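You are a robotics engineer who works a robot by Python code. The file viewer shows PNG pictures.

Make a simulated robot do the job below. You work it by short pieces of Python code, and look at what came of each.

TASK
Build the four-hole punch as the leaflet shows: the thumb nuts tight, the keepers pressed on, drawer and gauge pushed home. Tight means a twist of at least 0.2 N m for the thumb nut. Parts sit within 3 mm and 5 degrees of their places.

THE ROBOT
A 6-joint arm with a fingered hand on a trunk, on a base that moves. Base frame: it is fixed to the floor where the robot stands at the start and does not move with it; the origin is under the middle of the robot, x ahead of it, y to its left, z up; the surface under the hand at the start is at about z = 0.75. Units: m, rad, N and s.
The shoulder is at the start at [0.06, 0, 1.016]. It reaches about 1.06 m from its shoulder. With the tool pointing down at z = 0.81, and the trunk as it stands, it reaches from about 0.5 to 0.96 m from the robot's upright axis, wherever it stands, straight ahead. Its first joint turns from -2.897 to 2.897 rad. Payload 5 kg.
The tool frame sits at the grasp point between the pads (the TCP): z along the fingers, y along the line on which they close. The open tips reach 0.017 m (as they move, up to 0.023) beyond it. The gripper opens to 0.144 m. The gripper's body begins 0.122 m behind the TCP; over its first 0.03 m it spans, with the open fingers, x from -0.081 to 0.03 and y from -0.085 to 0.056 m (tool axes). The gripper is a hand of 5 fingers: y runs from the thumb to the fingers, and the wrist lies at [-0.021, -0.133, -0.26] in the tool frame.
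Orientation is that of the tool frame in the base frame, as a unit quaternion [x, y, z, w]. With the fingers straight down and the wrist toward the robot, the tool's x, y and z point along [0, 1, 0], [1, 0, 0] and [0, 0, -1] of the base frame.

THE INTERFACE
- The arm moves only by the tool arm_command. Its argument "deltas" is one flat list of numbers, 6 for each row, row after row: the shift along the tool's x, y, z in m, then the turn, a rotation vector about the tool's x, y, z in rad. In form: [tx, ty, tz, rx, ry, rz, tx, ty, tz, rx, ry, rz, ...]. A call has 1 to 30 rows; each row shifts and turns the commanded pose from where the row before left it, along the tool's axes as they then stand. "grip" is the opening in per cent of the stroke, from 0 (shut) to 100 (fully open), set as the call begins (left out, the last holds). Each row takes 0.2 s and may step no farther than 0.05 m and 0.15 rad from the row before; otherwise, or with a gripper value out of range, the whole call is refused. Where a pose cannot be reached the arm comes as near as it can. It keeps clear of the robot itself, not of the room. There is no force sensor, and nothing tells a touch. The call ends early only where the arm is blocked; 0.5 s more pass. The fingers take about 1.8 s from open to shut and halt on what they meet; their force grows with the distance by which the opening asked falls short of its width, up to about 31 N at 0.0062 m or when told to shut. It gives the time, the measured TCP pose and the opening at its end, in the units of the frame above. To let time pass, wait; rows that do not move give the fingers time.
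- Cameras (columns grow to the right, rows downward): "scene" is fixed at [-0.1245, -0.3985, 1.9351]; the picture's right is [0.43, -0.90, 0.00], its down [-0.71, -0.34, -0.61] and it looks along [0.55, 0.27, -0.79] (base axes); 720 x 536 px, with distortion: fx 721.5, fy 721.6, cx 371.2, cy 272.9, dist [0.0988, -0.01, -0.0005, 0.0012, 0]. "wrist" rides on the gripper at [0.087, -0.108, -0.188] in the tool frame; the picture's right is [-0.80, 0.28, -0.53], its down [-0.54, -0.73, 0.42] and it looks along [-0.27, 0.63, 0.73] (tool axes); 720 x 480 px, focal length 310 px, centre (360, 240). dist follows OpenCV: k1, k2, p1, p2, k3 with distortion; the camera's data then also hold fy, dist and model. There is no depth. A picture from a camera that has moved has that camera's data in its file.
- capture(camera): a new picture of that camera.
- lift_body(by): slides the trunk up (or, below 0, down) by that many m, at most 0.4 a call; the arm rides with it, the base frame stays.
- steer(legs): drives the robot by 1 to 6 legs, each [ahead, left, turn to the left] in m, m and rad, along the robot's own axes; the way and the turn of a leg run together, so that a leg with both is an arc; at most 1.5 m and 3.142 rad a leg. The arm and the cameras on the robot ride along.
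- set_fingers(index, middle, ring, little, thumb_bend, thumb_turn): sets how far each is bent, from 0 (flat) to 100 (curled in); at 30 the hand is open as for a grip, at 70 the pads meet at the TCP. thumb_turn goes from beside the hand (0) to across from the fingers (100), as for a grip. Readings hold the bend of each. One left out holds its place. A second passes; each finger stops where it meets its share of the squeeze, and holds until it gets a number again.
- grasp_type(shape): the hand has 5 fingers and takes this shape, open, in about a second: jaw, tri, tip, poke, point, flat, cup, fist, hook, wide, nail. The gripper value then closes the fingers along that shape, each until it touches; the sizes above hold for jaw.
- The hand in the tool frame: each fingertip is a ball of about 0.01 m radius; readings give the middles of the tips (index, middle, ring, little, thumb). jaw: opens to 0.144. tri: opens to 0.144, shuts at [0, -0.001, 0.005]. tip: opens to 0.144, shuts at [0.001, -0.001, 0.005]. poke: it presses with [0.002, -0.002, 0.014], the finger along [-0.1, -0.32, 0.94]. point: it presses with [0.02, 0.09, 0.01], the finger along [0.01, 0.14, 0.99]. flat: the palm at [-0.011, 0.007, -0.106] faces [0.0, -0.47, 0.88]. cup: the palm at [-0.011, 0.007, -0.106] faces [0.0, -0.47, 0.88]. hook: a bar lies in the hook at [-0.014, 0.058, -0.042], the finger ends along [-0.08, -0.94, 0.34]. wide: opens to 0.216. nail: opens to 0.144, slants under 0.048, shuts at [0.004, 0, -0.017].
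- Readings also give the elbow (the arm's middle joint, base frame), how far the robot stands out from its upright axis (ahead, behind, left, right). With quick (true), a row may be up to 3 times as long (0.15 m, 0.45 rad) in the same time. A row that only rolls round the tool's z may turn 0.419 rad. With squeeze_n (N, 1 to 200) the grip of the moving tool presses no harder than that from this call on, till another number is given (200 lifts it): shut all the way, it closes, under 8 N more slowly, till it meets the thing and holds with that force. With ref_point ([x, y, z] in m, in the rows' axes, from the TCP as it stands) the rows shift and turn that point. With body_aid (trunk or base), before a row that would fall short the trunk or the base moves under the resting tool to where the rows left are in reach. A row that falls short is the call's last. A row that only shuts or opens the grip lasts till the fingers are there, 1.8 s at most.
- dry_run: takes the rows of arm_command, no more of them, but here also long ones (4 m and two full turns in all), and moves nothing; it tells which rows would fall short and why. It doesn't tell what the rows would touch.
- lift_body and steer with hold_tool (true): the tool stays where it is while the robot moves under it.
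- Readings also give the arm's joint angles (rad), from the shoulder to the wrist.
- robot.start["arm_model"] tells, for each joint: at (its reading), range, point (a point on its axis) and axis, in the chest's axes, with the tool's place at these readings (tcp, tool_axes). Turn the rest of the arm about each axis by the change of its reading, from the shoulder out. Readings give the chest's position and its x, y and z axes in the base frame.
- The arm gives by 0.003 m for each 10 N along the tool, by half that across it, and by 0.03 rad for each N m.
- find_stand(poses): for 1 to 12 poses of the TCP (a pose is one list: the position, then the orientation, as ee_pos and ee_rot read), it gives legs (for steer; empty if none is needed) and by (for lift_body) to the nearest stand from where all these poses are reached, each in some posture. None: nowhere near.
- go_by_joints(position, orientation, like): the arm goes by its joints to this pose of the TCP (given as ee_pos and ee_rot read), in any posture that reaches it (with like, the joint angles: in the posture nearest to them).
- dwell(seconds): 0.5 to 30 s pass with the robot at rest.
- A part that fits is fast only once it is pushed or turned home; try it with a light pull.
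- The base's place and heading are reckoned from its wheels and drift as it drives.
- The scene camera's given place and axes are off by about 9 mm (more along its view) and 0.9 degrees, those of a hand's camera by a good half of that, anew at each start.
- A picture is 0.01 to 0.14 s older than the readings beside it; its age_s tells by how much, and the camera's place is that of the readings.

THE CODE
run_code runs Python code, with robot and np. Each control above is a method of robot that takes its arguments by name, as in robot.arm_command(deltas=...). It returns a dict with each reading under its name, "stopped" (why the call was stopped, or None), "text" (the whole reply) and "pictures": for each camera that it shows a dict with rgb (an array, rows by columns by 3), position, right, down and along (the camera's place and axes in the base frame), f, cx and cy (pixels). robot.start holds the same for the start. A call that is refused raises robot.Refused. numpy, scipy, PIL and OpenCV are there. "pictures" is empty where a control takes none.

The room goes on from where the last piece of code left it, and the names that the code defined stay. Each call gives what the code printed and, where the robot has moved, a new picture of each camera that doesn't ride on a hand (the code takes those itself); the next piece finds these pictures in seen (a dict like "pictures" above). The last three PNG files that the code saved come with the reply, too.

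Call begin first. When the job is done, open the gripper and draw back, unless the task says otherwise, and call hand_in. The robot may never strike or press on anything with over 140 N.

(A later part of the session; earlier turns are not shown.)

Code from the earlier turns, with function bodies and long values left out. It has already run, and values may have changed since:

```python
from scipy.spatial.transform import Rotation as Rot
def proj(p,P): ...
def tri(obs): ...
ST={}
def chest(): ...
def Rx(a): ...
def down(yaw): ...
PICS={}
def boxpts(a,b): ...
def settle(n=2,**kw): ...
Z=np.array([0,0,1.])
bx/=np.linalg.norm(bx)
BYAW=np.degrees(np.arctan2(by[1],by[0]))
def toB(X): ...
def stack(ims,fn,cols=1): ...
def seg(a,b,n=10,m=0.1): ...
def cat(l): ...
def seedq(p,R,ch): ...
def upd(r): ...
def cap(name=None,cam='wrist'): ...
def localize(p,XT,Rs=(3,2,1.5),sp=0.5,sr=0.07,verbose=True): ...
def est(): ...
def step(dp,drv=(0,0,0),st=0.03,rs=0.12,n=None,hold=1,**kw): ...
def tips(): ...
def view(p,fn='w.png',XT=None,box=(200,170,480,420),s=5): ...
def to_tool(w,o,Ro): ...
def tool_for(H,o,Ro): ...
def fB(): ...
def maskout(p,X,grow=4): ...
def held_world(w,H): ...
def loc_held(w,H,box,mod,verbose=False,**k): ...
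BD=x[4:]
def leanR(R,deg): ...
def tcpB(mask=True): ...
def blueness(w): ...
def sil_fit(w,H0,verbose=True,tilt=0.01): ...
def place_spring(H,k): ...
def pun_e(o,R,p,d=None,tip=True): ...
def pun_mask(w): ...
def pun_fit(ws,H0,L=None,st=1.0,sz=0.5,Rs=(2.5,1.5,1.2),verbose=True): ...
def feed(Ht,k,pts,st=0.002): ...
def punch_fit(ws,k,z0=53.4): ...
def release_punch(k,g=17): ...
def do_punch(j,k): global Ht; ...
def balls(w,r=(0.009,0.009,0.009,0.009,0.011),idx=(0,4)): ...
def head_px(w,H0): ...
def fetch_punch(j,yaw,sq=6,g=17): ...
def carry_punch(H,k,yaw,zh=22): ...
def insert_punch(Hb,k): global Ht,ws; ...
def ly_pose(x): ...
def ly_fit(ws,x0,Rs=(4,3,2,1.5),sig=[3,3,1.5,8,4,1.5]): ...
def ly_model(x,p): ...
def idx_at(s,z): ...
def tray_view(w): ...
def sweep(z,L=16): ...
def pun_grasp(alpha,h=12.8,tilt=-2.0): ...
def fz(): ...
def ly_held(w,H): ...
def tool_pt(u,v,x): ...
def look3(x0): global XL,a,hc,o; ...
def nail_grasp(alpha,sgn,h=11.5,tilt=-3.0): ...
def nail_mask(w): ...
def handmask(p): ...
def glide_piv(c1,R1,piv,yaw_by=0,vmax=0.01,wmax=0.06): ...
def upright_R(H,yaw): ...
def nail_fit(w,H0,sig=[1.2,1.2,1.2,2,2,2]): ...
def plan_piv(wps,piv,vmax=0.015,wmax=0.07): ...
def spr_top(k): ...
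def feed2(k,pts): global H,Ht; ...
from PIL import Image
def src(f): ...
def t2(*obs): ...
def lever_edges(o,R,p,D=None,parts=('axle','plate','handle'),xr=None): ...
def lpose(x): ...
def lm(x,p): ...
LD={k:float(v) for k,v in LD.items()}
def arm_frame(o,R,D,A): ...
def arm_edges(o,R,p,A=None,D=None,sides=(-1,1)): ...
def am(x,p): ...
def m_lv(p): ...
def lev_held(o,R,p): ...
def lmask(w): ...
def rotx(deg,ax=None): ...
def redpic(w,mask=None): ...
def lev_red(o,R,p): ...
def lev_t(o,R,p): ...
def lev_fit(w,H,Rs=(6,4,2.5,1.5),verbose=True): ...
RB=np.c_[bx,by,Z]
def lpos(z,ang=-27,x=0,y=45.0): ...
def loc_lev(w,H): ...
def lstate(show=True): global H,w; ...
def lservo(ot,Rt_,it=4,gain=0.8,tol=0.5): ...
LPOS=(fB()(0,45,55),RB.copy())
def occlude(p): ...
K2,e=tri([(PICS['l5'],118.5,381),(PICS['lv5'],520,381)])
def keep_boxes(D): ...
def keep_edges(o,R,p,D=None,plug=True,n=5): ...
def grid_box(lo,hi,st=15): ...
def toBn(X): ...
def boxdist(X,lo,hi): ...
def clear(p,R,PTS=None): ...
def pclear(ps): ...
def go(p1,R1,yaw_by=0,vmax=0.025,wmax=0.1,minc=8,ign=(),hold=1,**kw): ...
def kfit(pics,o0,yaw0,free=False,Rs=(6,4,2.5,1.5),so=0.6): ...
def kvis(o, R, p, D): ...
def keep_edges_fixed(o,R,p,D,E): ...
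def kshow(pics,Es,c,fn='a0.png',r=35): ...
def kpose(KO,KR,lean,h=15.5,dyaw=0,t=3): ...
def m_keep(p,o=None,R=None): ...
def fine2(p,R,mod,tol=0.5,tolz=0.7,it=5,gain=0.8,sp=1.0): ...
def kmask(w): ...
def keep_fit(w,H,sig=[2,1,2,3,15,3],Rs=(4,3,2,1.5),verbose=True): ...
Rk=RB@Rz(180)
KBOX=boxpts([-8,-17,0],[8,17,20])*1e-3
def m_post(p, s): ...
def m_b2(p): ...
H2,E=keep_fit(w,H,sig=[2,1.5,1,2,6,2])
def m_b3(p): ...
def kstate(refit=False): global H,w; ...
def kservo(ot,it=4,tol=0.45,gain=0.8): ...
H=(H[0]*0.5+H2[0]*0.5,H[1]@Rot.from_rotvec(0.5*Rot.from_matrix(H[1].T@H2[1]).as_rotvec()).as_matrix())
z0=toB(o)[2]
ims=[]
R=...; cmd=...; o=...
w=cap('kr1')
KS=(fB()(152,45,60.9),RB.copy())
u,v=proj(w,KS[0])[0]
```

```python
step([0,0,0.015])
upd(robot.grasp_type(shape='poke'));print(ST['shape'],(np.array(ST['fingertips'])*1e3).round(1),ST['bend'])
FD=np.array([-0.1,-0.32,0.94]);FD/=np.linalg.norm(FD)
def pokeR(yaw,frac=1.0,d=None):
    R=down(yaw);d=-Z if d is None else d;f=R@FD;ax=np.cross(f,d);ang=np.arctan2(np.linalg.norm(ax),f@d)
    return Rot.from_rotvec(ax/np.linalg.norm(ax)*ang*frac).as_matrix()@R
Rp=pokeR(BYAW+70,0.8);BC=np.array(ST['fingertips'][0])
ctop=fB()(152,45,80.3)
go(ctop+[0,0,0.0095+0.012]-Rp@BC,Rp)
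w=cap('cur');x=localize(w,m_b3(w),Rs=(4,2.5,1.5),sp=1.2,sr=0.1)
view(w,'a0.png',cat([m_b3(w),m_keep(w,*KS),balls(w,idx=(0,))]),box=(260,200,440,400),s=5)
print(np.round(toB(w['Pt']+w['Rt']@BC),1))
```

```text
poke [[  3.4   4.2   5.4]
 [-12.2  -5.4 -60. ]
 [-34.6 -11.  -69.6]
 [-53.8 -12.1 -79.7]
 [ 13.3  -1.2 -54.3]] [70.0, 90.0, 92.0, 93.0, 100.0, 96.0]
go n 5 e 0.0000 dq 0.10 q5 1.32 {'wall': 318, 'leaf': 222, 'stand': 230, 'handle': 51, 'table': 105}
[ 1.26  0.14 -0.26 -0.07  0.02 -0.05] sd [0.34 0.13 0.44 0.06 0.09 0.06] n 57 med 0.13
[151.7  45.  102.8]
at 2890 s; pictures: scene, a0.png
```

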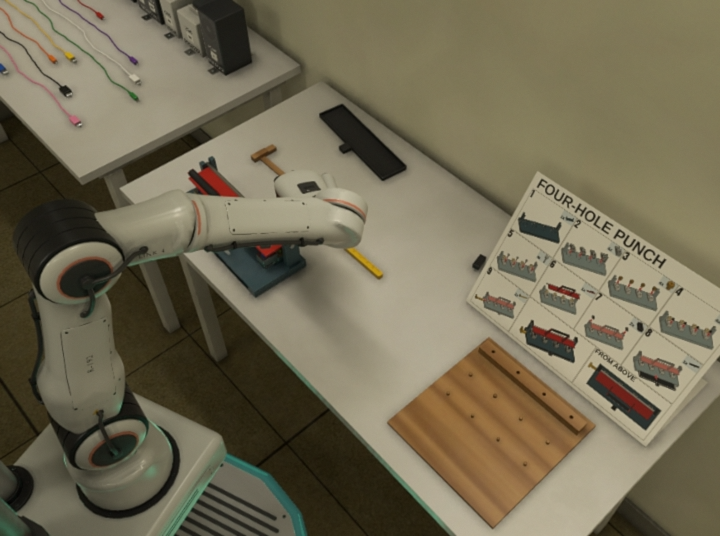

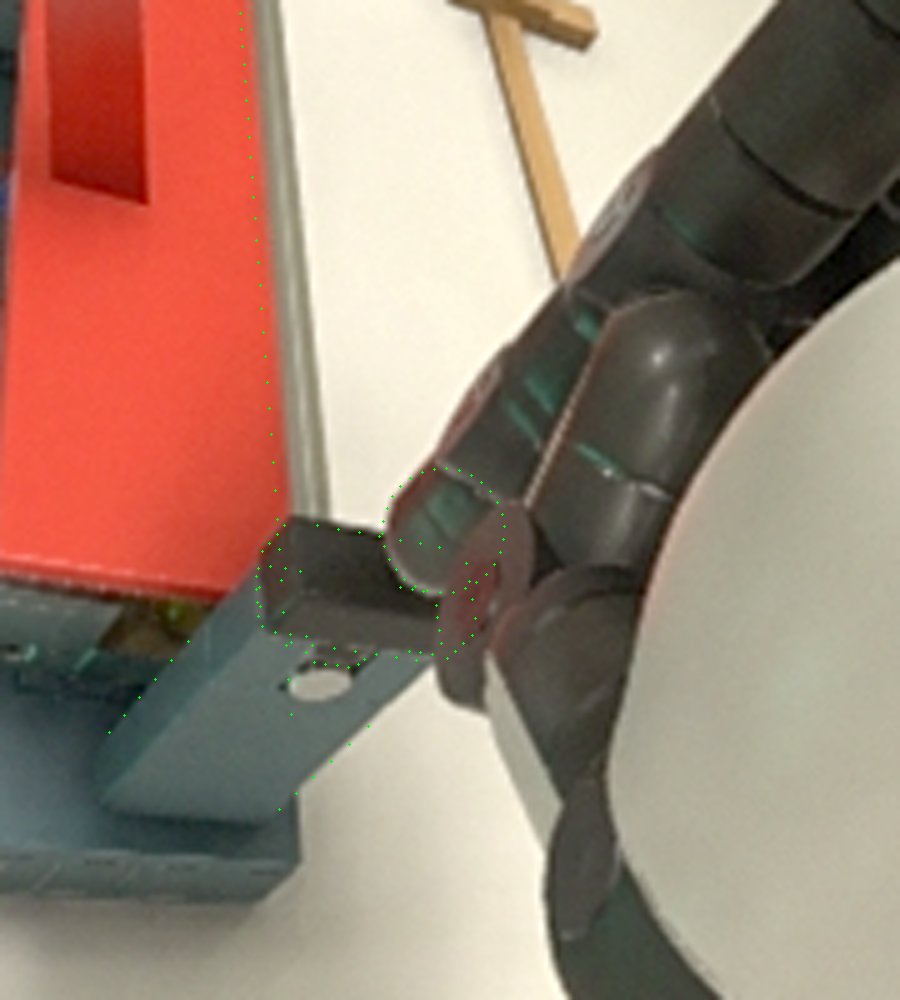

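```python
def press(d,first,stp,maxlag,nmax=12,show=True):
    d=np.array(d,float);p0=est()[0];cmd=0;log=[]
    for k in range(nmax):
        s=first if k==0 else stp
        step(d*s*1e-3,st=0.003,hold=2);cmd+=s
        mv=(est()[0]-p0)*1e3;lag=cmd-mv@d;lat=mv-d*(mv@d)
        print('cmd %.1f moved %.1f lag %.1f lat'%(cmd,mv@d,lag),np.round(lat@RB,1),'tip',(np.array(ST['fingertips'][0])*1e3).round(1),ST['stopped'])
        if lag>maxlag or ST['stopped'] or np.linalg.norm(lat)>5: break
    return cmd
cmd=press(-Z,12,2.5,10.5)
w=cap('kp1');view(w,'a0.png',None,box=(260,200,440,400),s=5)
step([0,0,cmd*1e-3+0.005],st=0.004)
print(tcpB())
```

```text
cmd 12.0 moved 10.7 lag 1.3 lat [-1. -1.  0.] tip [ 4.2 -1.1  3.8] None
cmd 14.5 moved 10.6 lag 3.9 lat [-0.1 -0.7  0. ] tip [ 3.6 -0.7  4.4] None
cmd 17.0 moved 10.9 lag 6.1 lat [ 0.4 -1.1  0. ] tip [2.7 0.2 4. ] None
cmd 19.5 moved 10.9 lag 8.6 lat [ 0.6 -1.2  0. ] tip [2.7 0.2 4. ] None
cmd 22.0 moved 10.8 lag 11.2 lat [1.6 0.1 0. ] tip [2.7 0.2 4. ] None
[156.7007  45.8887 110.3009]
at 2897 s; pictures: scene, a0.png
```

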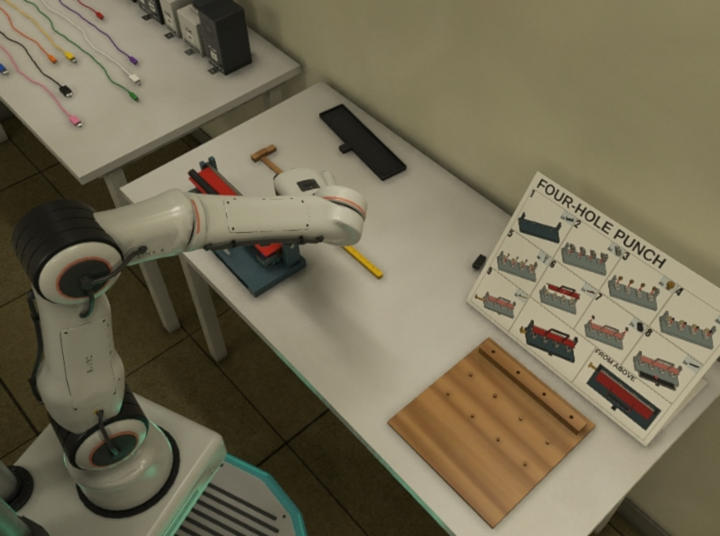

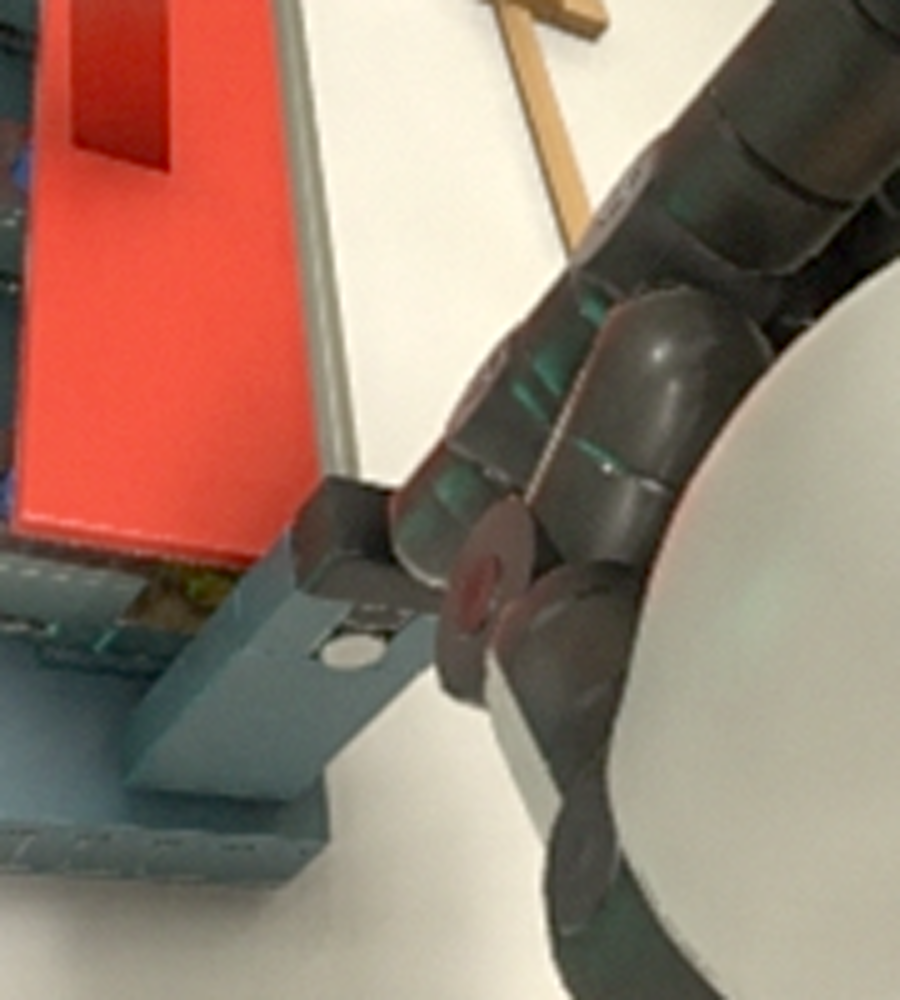

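```python
step([0,0,0.02])
upd(robot.grasp_type(shape='tip'));settle(4,grip=22)
pg,Rg=kpose(KS[0],KS[1],10,h=15,dyaw=90)
go(pg+[0,0,0.02],Rg)
step([0,0,-0.012],st=0.005)
def m_b4(p):
    m=p['mask'];X=m_b3(p);maskout(p,KS[0]+KBOX@KS[1].T*0.6,0);return X
w=fine2(pg,Rg,m_b3,it=3)
w0=cap('kt0');localize(w0,m_b3(w0),verbose=False,sp=1.2)
settle(2,grip=14,squeeze_n=3);settle(7,grip=0,squeeze_n=3);print(ST['gripper_width'],tips())
p0=est()[0];ims=[]
for k in range(3):
    step([0,0,0.0015],hold=2);print(np.round((est()[0]-p0)@RB*1e3,1),ST['gripper_width'],tips())
    w=cap('cur');localize(w,m_b3(w),verbose=False,sp=1.2)
    view(w,'x.png',m_keep(w,*KS),box=(290,250,400,360),s=5);ims.append(np.array(Image.open('x.png').convert('RGB')))
view(w0,'x.png',m_keep(w0,*KS),box=(290,250,400,360),s=5);ims.insert(0,np.array(Image.open('x.png').convert('RGB')))
stack(ims,'a0.png',2)
```

```text
go n 7 e 0.0000 dq 0.09 q5 1.36 {'wall': 328, 'leaf': 260, 'stand': 281, 'handle': 39, 'table': 105}
fine2 3 err B [-0.22  0.29  0.28] [-0.12 -0.27 -0.25] vis-est [ 2.4 -0.2 -0.7]
0.0071 [[1.1, 15.0, 6.3], [-11.6, -4.8, -73.8], [0.4, -18.2, 5.2]]
[-0.  -0.1  0.3] 0.007 [[1.1, 15.0, 6.3], [-11.6, -4.8, -73.8], [0.4, -18.2, 5.2]]
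[-0.3 -0.2  0. ] 0.0068 [[1.1, 15.0, 6.3], [-11.6, -4.8, -73.8], [0.4, -18.2, 5.2]]
[-0.5 -0.2  1.7] 0.0061 [[1.1, 16.4, 7.3], [-11.6, -4.8, -73.8], [0.4, -18.2, 5.2]]
at 2911 s; pictures: scene, x.png, a0.png
```

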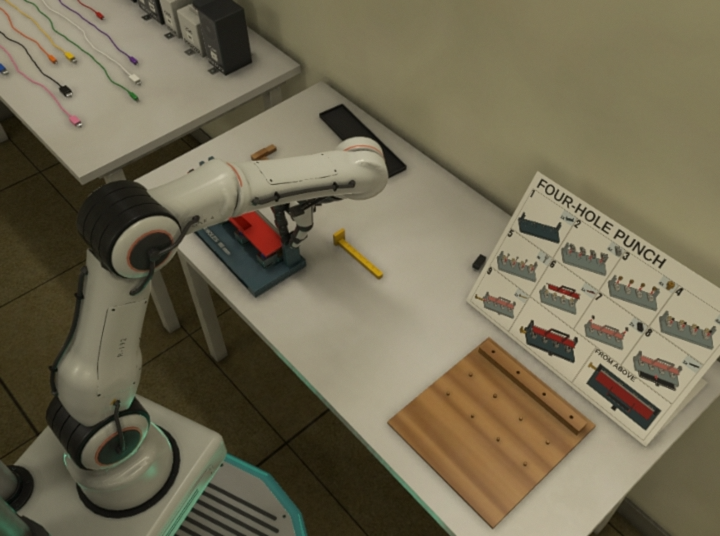

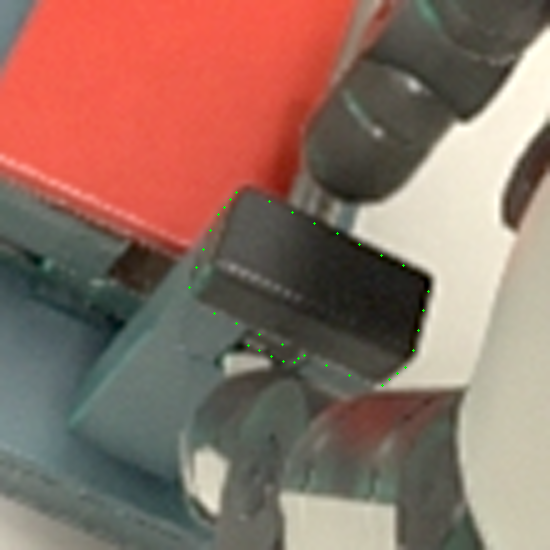

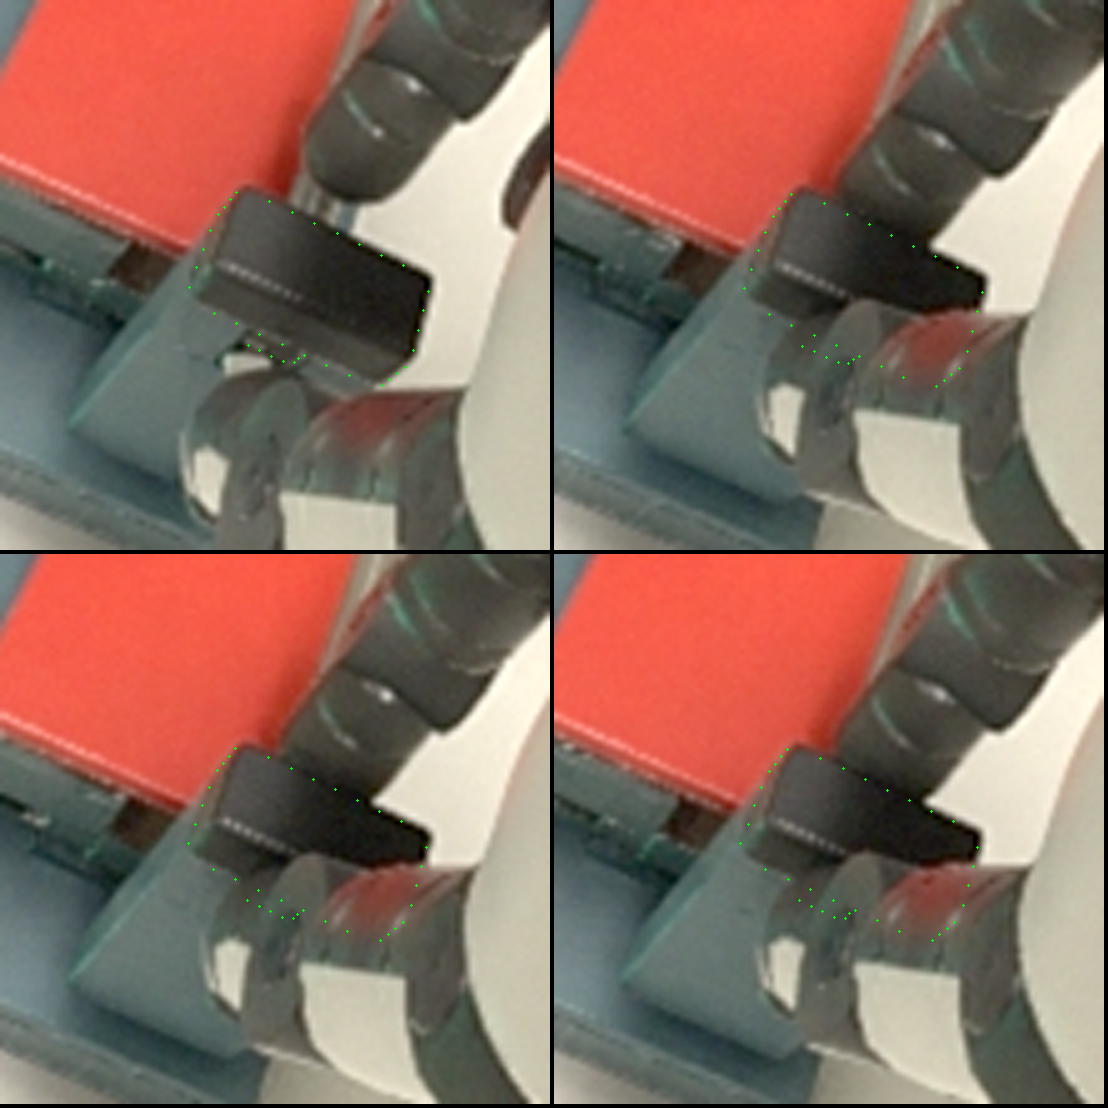

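```python
settle(3,grip=22,squeeze_n=5)
step([0,0,0.04],st=0.008)
go(fB()(250,220,120),leanR(down(BYAW+35),-10),yaw_by=-55)
KP2=[]
for i,(pos,yaw,ln,t) in enumerate((((365,310,45),30,-28,5),((368,312,40),-10,-25,5),((372,335,40),-50,-15,15))):
    go(fB()(*pos),leanR(down(BYAW+yaw),ln)@Rx(-t),minc=15);w=cap('k2%d'%i);KP2.append(w)
kshow(KP2,[None]*3,K2,r=40);view(KP2[1],'a1.png',None,box=(0,0,720,480),s=2)
```

```text
go n 21 e 0.0000 dq 0.09 q5 0.74 {'wall': 194, 'leaf': 179, 'stand': 208, 'handle': 41, 'table': 126}
go n 11 e 0.0000 dq 0.07 q5 0.23 {'wall': 127, 'leaf': 43, 'stand': 64, 'handle': 161, 'table': 47}
go n 12 e 0.0000 dq 0.39 q5 0.21 {'wall': 127, 'leaf': 34, 'stand': 66, 'handle': 171, 'table': 42}
go n 11 e 0.0000 dq 0.08 q5 0.74 {'wall': 97, 'leaf': 21, 'stand': 54, 'handle': 197, 'table': 37}
at 2927 s; pictures: scene, x.png, a0.png, a1.png
```

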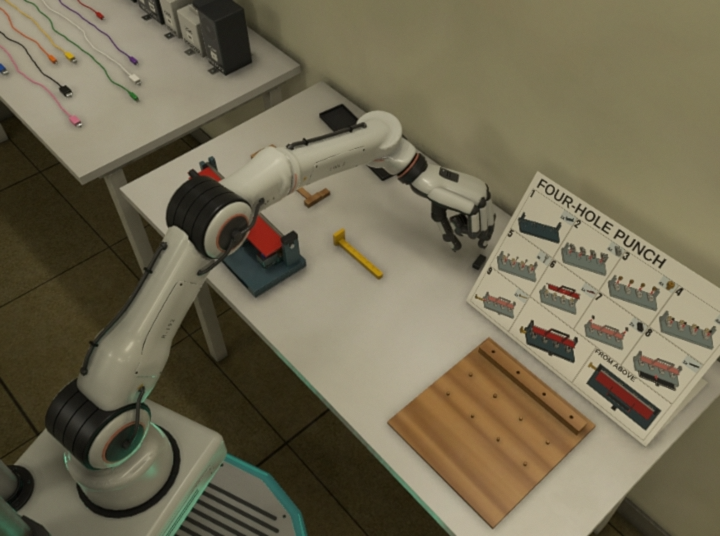

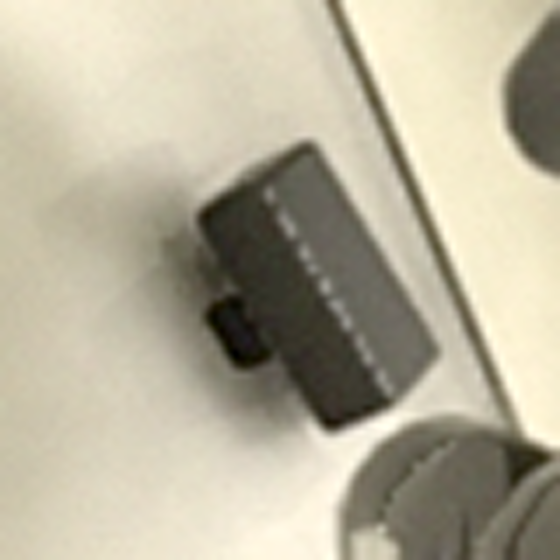

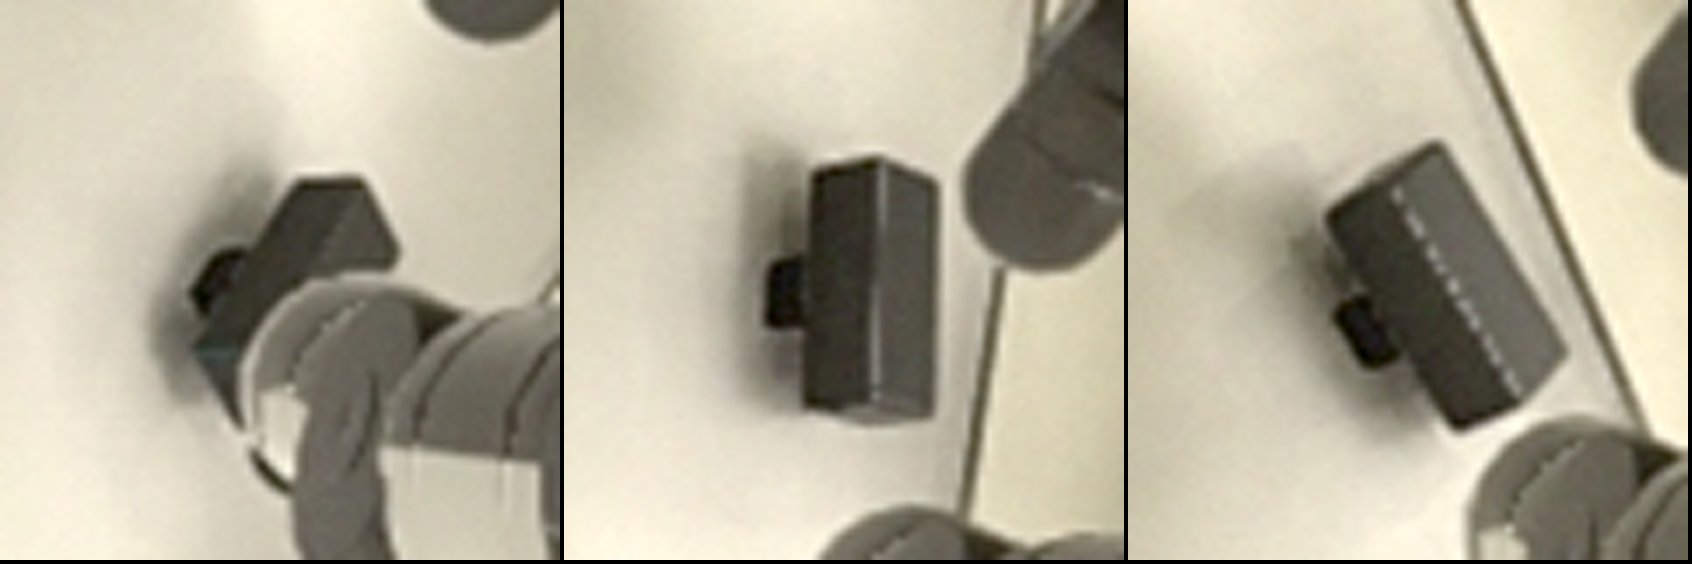

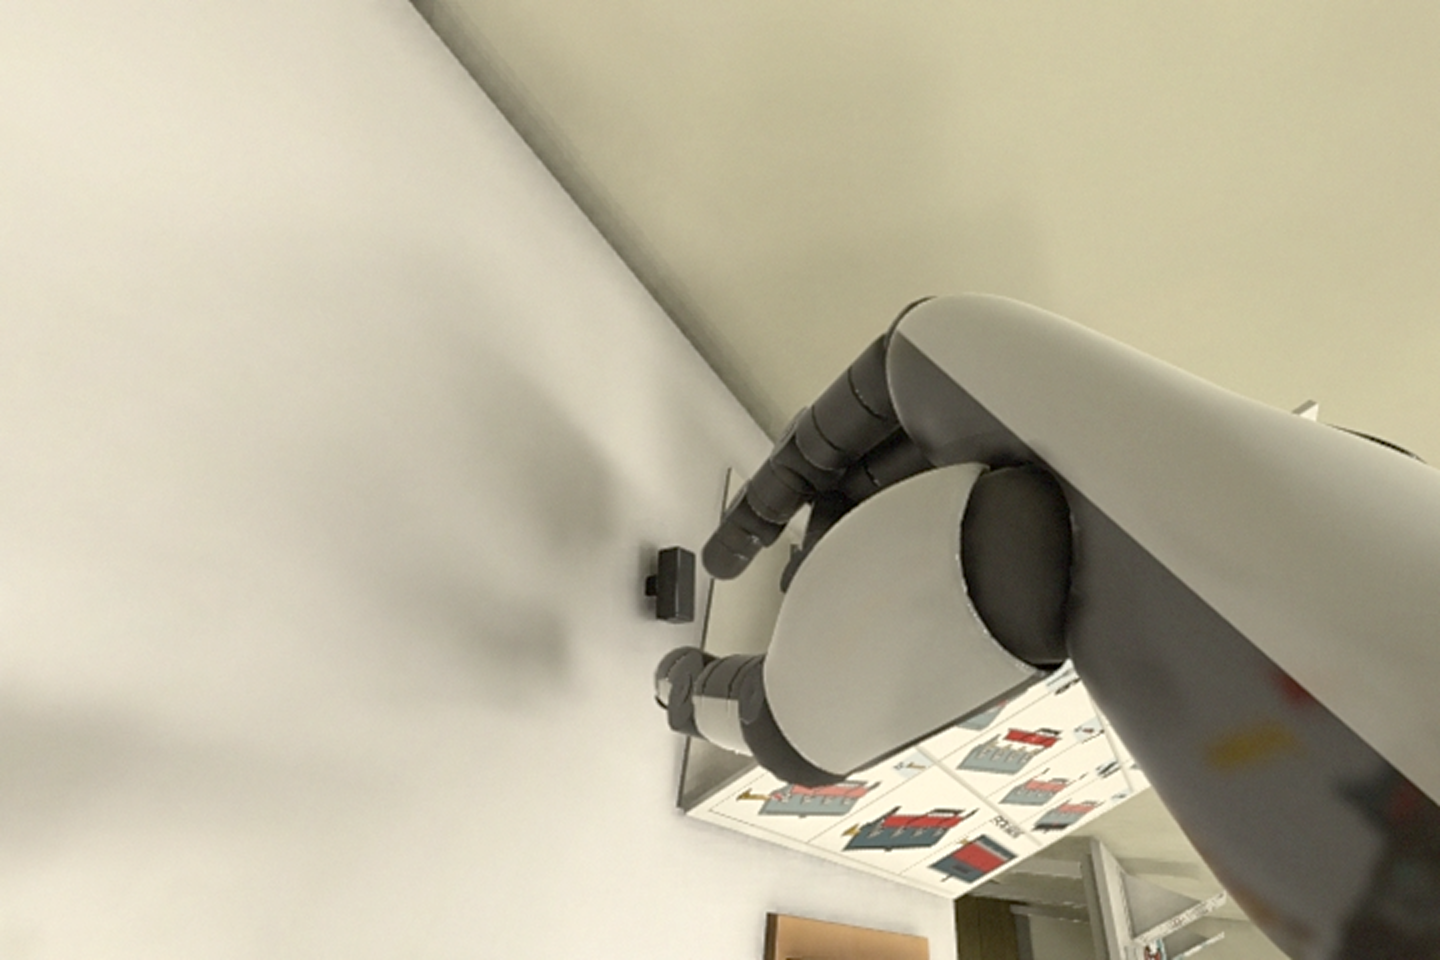

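```python
Xc,e=tri([(KP2[i],*(proj(KP2[i],K2)[0]-40+np.array(uv)/7)) for i,uv in((1,(308,290)),(2,(318,287)))]);print(toB(Xc),e)
o,R,D,Es=kfit(KP2,np.r_[Xc[:2],0.750],15,free=False,so=1.0)
KO,KR=o,R
kshow(KP2,Es,o+[0,0,0.01])
o_,R_,D_,_=kfit(KP2,o,np.degrees(np.arctan2(R[1,1],R[0,1]))-BYAW,free=True,so=1.0,Rs=(2,2,1.5,1.5))
for dy in(0,-90):
    for ln in(-35,-28,-20,-10,0,10):
        pg,Rg=kpose(KO,KR,ln,dyaw=dy);q,e=seedq(pg,Rg,chest());print(dy,ln,{k:round(float(v)) for k,v in clear(pg,Rg).items()},np.round(q,2),round(e,4))
```

```text
[396.9519 344.7282  -5.7481] [array([-0.0291, -0.003 ]), array([ 0.0283, -0.015 ])]
o [398.3 345.7 -22.4] yaw 14.7 {'L': 16.3, 'W': 7.2, 'z0': 7.9, 'z1': 19.4, 'pl': 4.4, 'pw': 5.6} [-0.2 -0.4  0.2  0.4  0.4  1.2 -0.2 -0.   1.6]
o [399.5 346.2 -22.3] yaw 15.2 {'L': 16.4, 'W': 7.5, 'z0': 7.9, 'z1': 19.2, 'pl': 4.4, 'pw': 6.2} [ 0.   0.1 -0.1  0.7  0.2  0.1 -0.7 -0.3  0.4]
0 -35 {'wall': 97, 'leaf': 23, 'stand': 37, 'handle': 206, 'table': 0} [ 0.39  0.6   0.    1.55 -1.26  0.35  0.47] 0.0
0 -28 {'wall': 94, 'leaf': 18, 'stand': 38, 'handle': 220, 'table': 0} [ 0.44  0.6   0.    1.52 -0.76  0.3   0.05] 0.0
0 -20 {'wall': 90, 'leaf': 2, 'stand': 34, 'handle': 239, 'table': 1} [ 0.49  0.62  0.    1.46 -0.2   0.34 -0.46] 0.0
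0 -10 {'wall': 85, 'leaf': 0, 'stand': 25, 'handle': 270, 'table': 2} [ 0.56  0.65  0.    1.38  0.21  0.48 -0.85] 0.0
0 0 {'wall': 81, 'leaf': 0, 'stand': 15, 'handle': 303, 'table': 4} [ 0.62  0.71  0.    1.29  0.4   0.67 -1.03] 0.0
0 10 {'wall': 77, 'leaf': 0, 'stand': 2, 'handle': 331, 'table': 3} [ 0.68  0.78  0.    1.18  0.49  0.86 -1.13] 0.0
-90 -35 {'wall': -41, 'leaf': 4, 'stand': 17, 'handle': 353, 'table': 0} [ 0.28  1.36  0.    0.21 -1.62  2.2   0.3 ] 0.0738
-90 -28 {'wall': -26, 'leaf': 2, 'stand': 16, 'handle': 335, 'table': 0} [ 0.29  1.35  0.    0.21 -1.54  2.15  0.4 ] 0.0538
-90 -20 {'wall': -5, 'leaf': 0, 'stand': 16, 'handle': 315, 'table': 1} [ 0.3   1.33  0.    0.21 -1.46  2.08  0.51] 0.03
-90 -10 {'wall': 25, 'leaf': 0, 'stand': 15, 'handle': 292, 'table': 2} [ 0.32  1.27  0.    0.31 -1.35  1.94  0.7 ] 0.0
-90 0 {'wall': 60, 'leaf': 0, 'stand': 14, 'handle': 270, 'table': 4} [ 0.33  0.94  0.    0.9  -1.16  1.49  1.18] 0.0
-90 10 {'wall': 88, 'leaf': 0, 'stand': 5, 'handle': 251, 'table': 3} [ 0.34  0.79  0.    1.18 -1.12  1.2   1.5 ] 0.0
at 2927 s; pictures: x.png, a0.png
```

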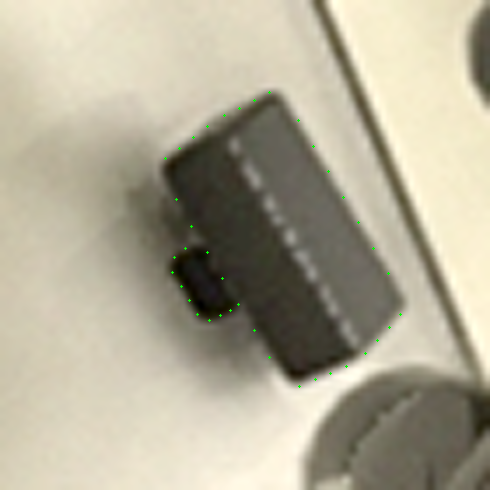

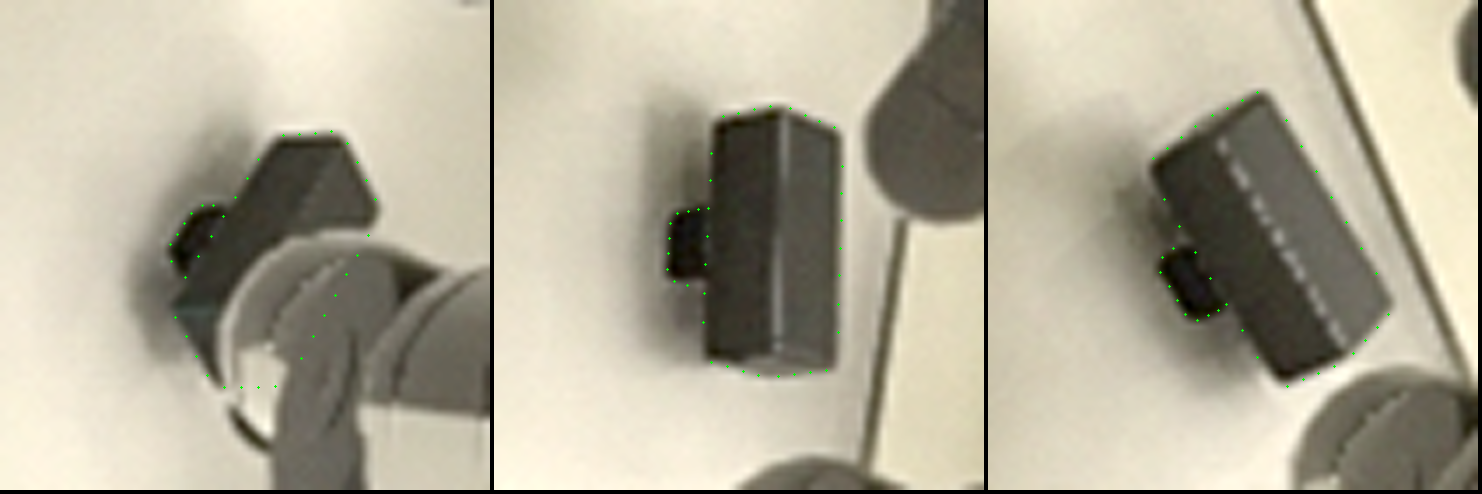

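```python
KO=0.5*(o+o_);KR=R_
pg,Rg=kpose(KO,KR,-30,h=15.5,dyaw=0,t=2)
settle(1,grip=33)
go(pg-Rg[:,2]*0.05,Rg,minc=15,wmax=0.07)
w=cap('cur');print(localize(w,m_keep(w),sp=1.0,Rs=(5,3,2)))
step(pg-Rg[:,2]*0.012-w['Pt'],Rot.from_matrix(Rg@w['Rt'].T).as_rotvec(),st=0.008)
w=fine2(pg-Rg[:,2]*0.012,Rg,m_keep,it=2)
view(w,'a0.png',cat([m_keep(w),balls(w)]),box=(290,230,420,380),s=7)
```

```text
go n 25 e 0.0000 dq 0.08 q5 0.42 {'wall': 97, 'leaf': 19, 'stand': 52, 'handle': 190, 'table': 37}
[-0.16  0.11 -0.51 -0.    0.    0.  ] sd [0.27 0.59 0.48 0.07 0.07 0.07] n 36 med 0.15
[-0.164   0.1066 -0.5088 -0.0004  0.0044  0.0027]
fine2 2 err B [ 0.08 -0.16 -0.36] [-0.01 -0.06 -0.3 ] vis-est [-0.3  0.2 -0.7]
at 2936 s; pictures: scene, a0.png
```

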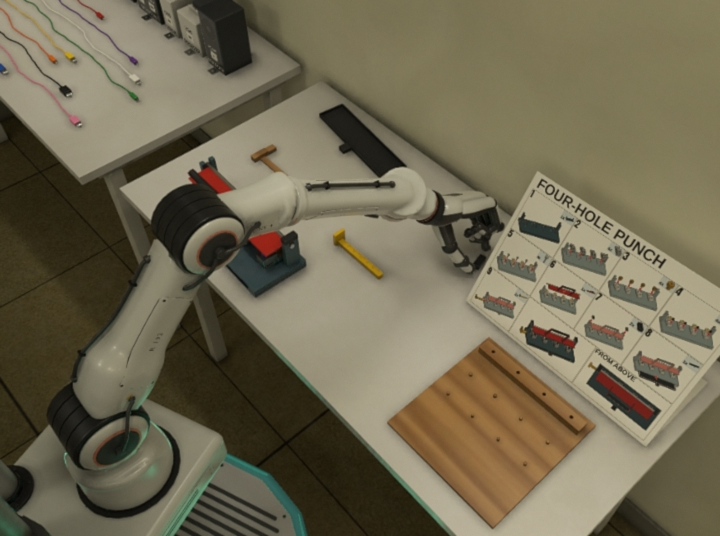

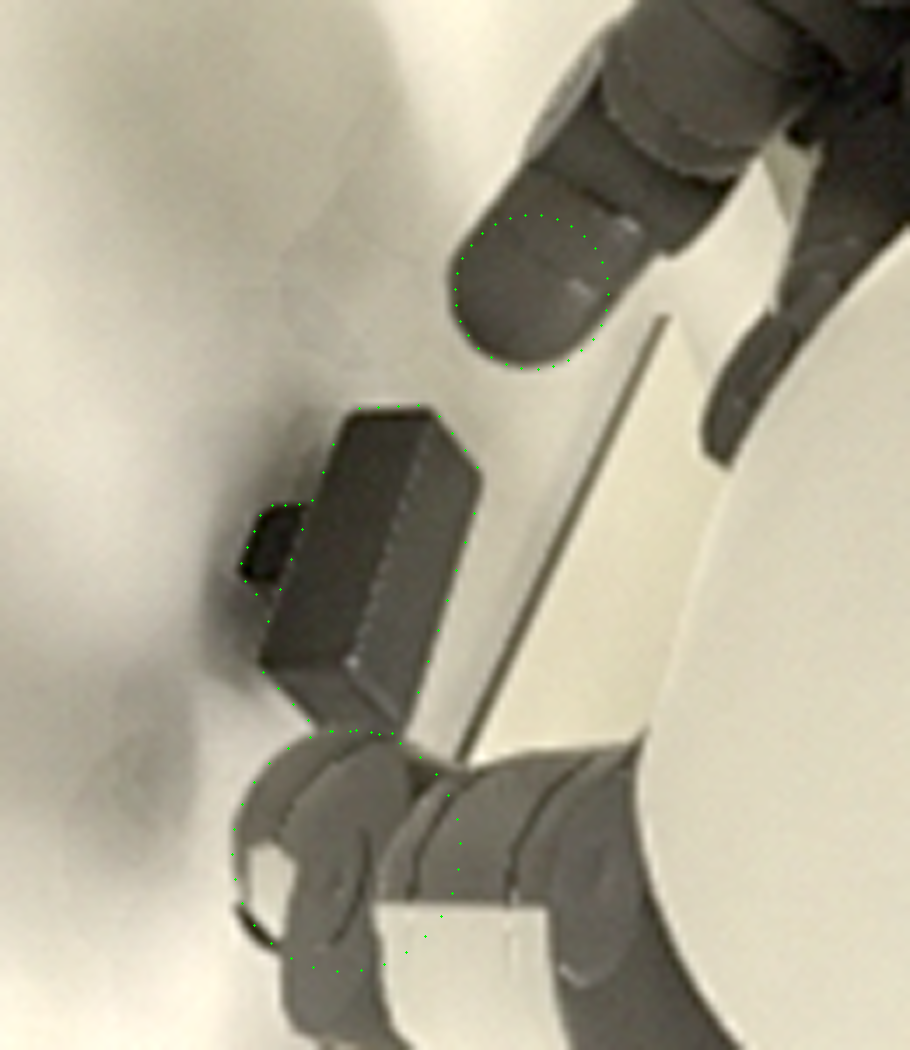

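```python
step(Rg[:,2]*0.0115,st=0.004)
w=fine2(pg,Rg,m_keep,it=2,tol=0.6)
HK=to_tool(w,KO,KR);PICS['kg0']=w
settle(2,grip=27,squeeze_n=5);settle(6,grip=0,squeeze_n=5);print(ST['gripper_width'],tips())
w1=cap('kg1')
step(np.array([0,0,0.02])-bx*0.004,st=0.005,hold=2);print(ST['gripper_width'],tips())
w=cap('kg2')
H1,E1=keep_fit(w1,HK);H,E=keep_fit(w,H1)
ims=[]
for p,e in((PICS['kg0'],None),(w1,E1),(w,E)):
    view(p,'x.png',e,box=(290,240,410,360),s=5);ims.append(np.array(Image.open('x.png').convert('RGB')))
stack(ims,'a0.png',3)
```

```text
fine2 0 err B [ 0.27 -0.51 -0.53] [ 0.06 -0.06 -0.29] vis-est [-0.2  0.3 -0.4]
0.0338 [[0.0, 24.6, 4.4], [-12.3, -5.6, -79.0], [-0.1, -25.8, 4.3]]
0.0338 [[0.0, 24.6, 4.4], [-11.3, -3.7, -79.8], [-0.1, -25.8, 4.3]]
[ 0.64  0.04 -1.02  0.85  0.61  0.91] sd [0.43 0.56 1.06 1.39 1.64 1.07] n 23 med 0.24
[ 0.17 -0.15 -0.28  0.61 -0.34  0.62] sd [0.45 0.59 1.11 1.43 1.84 1.16] n 23 med 0.21
[ 0.25 -0.19 -0.62  0.29 -1.49  0.07] sd [0.41 0.52 1.   1.32 1.48 0.94] n 24 med 0.17
[ 0.05 -0.06  0.02  0.41 -0.04  0.64] sd [0.43 0.58 1.09 1.37 1.69 1.05] n 22 med 0.13
at 2941 s; pictures: scene, x.png, a0.png
```

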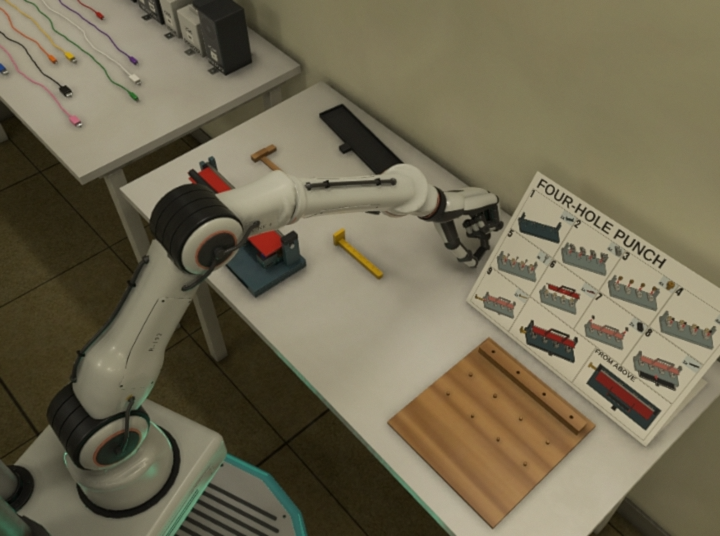

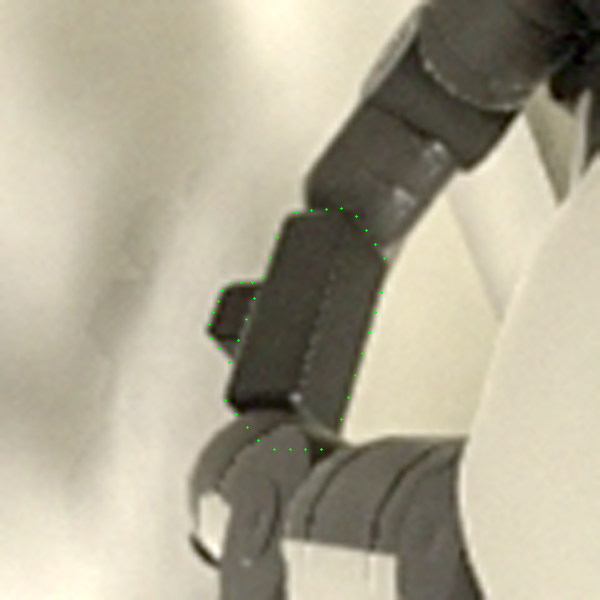

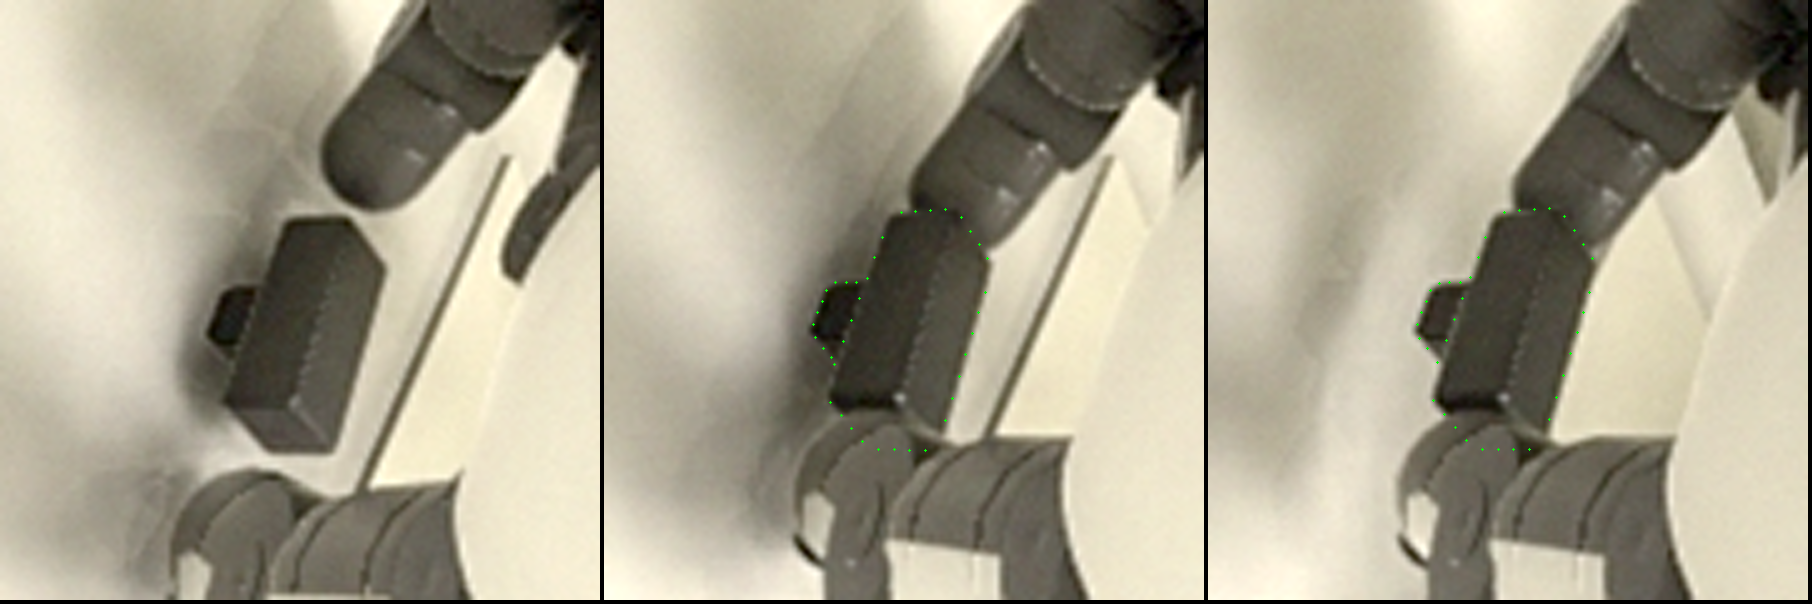

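```python
H,E=keep_fit(w,HK,sig=[2,1.5,1,1.5,2,2],verbose=False)
p0,R0=est()
go(fB()(330,300,80),R0,minc=15)
Rk=RB.copy();ot=fB()(-152,45,100);pt,Rt_=tool_for(H,ot,Rk);print(np.round(Rt_[:,1]@RB,2),np.round(Rt_[:,2]@RB,2),seedq(pt,Rt_,chest()),clear(pt,Rt_))
go(fB()(130,220,210),Rt_,vmax=0.02,minc=30)
go(fB()(-170,110,200),Rt_,vmax=0.02,minc=30)
go(pt,Rt_,vmax=0.015,minc=20)
print(ST['gripper_width'])
o,R=kstate();H2,E=keep_fit(w,H,sig=[2,1.5,1,2,6,2])
view(w,'a0.png',cat([m_b3(w),E]),box=(100,100,620,480),s=2.5)
```

```text
go n 7 e 0.0000 dq 0.04 q5 0.37 {'wall': 93, 'leaf': 17, 'stand': 41, 'handle': 144, 'table': 21}
[-0.05  1.    0.03] [ 0.49  0.05 -0.87] (array([-0.6495,  0.6661,  0.    ,  1.1084, -1.3616,  1.7185,  0.4671]), np.float64(5.845622324599335e-11)) {'wall': np.float64(399.1264993249376), 'leaf': np.float64(618.9633005593787), 'stand': np.float64(617.4368706830346), 'handle': np.float64(53.35412507731551), 'table': np.float64(122.3493983729825)}
go n 20 e 0.0000 dq 0.06 q5 0.50 {'wall': 140, 'leaf': 92, 'stand': 116, 'handle': 97, 'table': 83}
go n 25 e 0.0000 dq 0.07 q5 1.29 {'wall': 224, 'leaf': 317, 'stand': 366, 'handle': 88, 'table': 203}
go n 12 e 0.0000 dq 0.09 q5 1.71 {'wall': 333, 'leaf': 619, 'stand': 617, 'handle': 53, 'table': 122}
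0.0331
o [-153.7   46.4   99.9] rot [-0.   0.   0.1] vis-est [-1.5  0.3  0.3] w 0.0331
[ 0.22  0.27 -0.36  0.71  0.04  0.18] sd [0.33 0.45 0.79 1.08 1.47 0.86] n 24 med 0.17
[ 0.08 -0.1  -0.16  0.35  0.02  0.23] sd [0.34 0.47 0.81 1.1  1.7  0.95] n 24 med 0.16
at 2956 s; pictures: scene, a0.png
```

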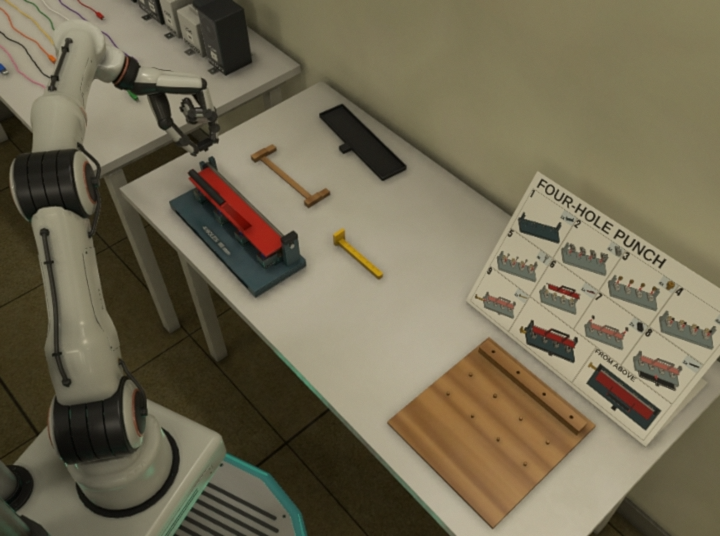

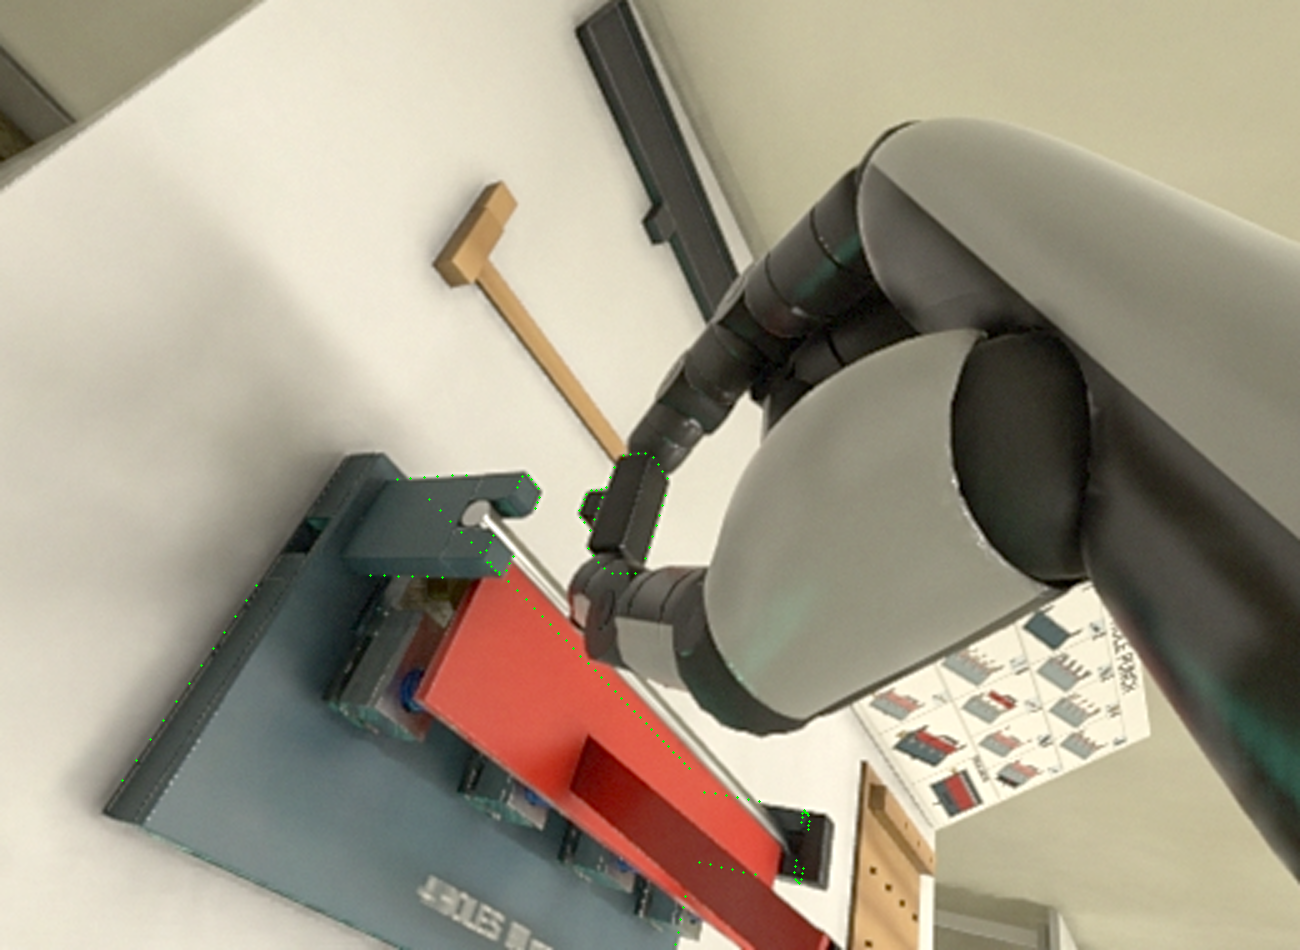

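```python
KON=[1]
def m_b3(p):
    for s in KON: maskout(p,fB()(152*s,45,60.9)+boxpts([-8,-17,7],[8,17,20])*1e-3@RB.T,1)
    L=[m_b2(p),m_post(p,1),m_post(p,-1)];c=toB(p['position']);f=fB()
    if c[1]<=BD[1]+3: L.append(seg(f(-165,BD[1],0.3),f(165,BD[1],0.3),36,0.02))
    return cat(L)
H=(H[0]*0.5+H2[0]*0.5,H[1])
kservo(fB()(-152,45,80),it=1)
o,R=kservo(fB()(-152,45,71.5))
view(w,'a0.png',cat([m_b3(w),m_keep(w,o,R)]),box=(260,240,390,370),s=8)
```

```text
o [-152.1   48.1   97.8] rot [ 0.1  0.1 -0. ] vis-est [ 0.5  2.  -2. ] w 0.0331
o [-152.3   45.6   79.6] rot [0.1 0.1 0. ] vis-est [ 0.   2.2 -2.2] w 0.0331
o [-152.3   45.6   79.6] rot [0.1 0.1 0. ] vis-est [ 0.   2.2 -2.2] w 0.0331
o [-152.8   44.3   72.6] rot [ 0.2 -0.2  0. ] vis-est [-0.7  1.8 -1.1] w 0.0331
o [-152.7   44.8   71.4] rot [ 0.2 -0.2 -0. ] vis-est [-0.7  1.9 -1.2] w 0.0331
o [-151.    45.1   69.6] rot [-0.2  0.1 -0. ] vis-est [ 0.2  2.7 -2.7] w 0.0331
o [-151.6   44.9   71.5] rot [-0.2  0.1  0.1] vis-est [ 0.9  2.8 -2.8] w 0.0331
at 2960 s; pictures: scene, a0.png
```

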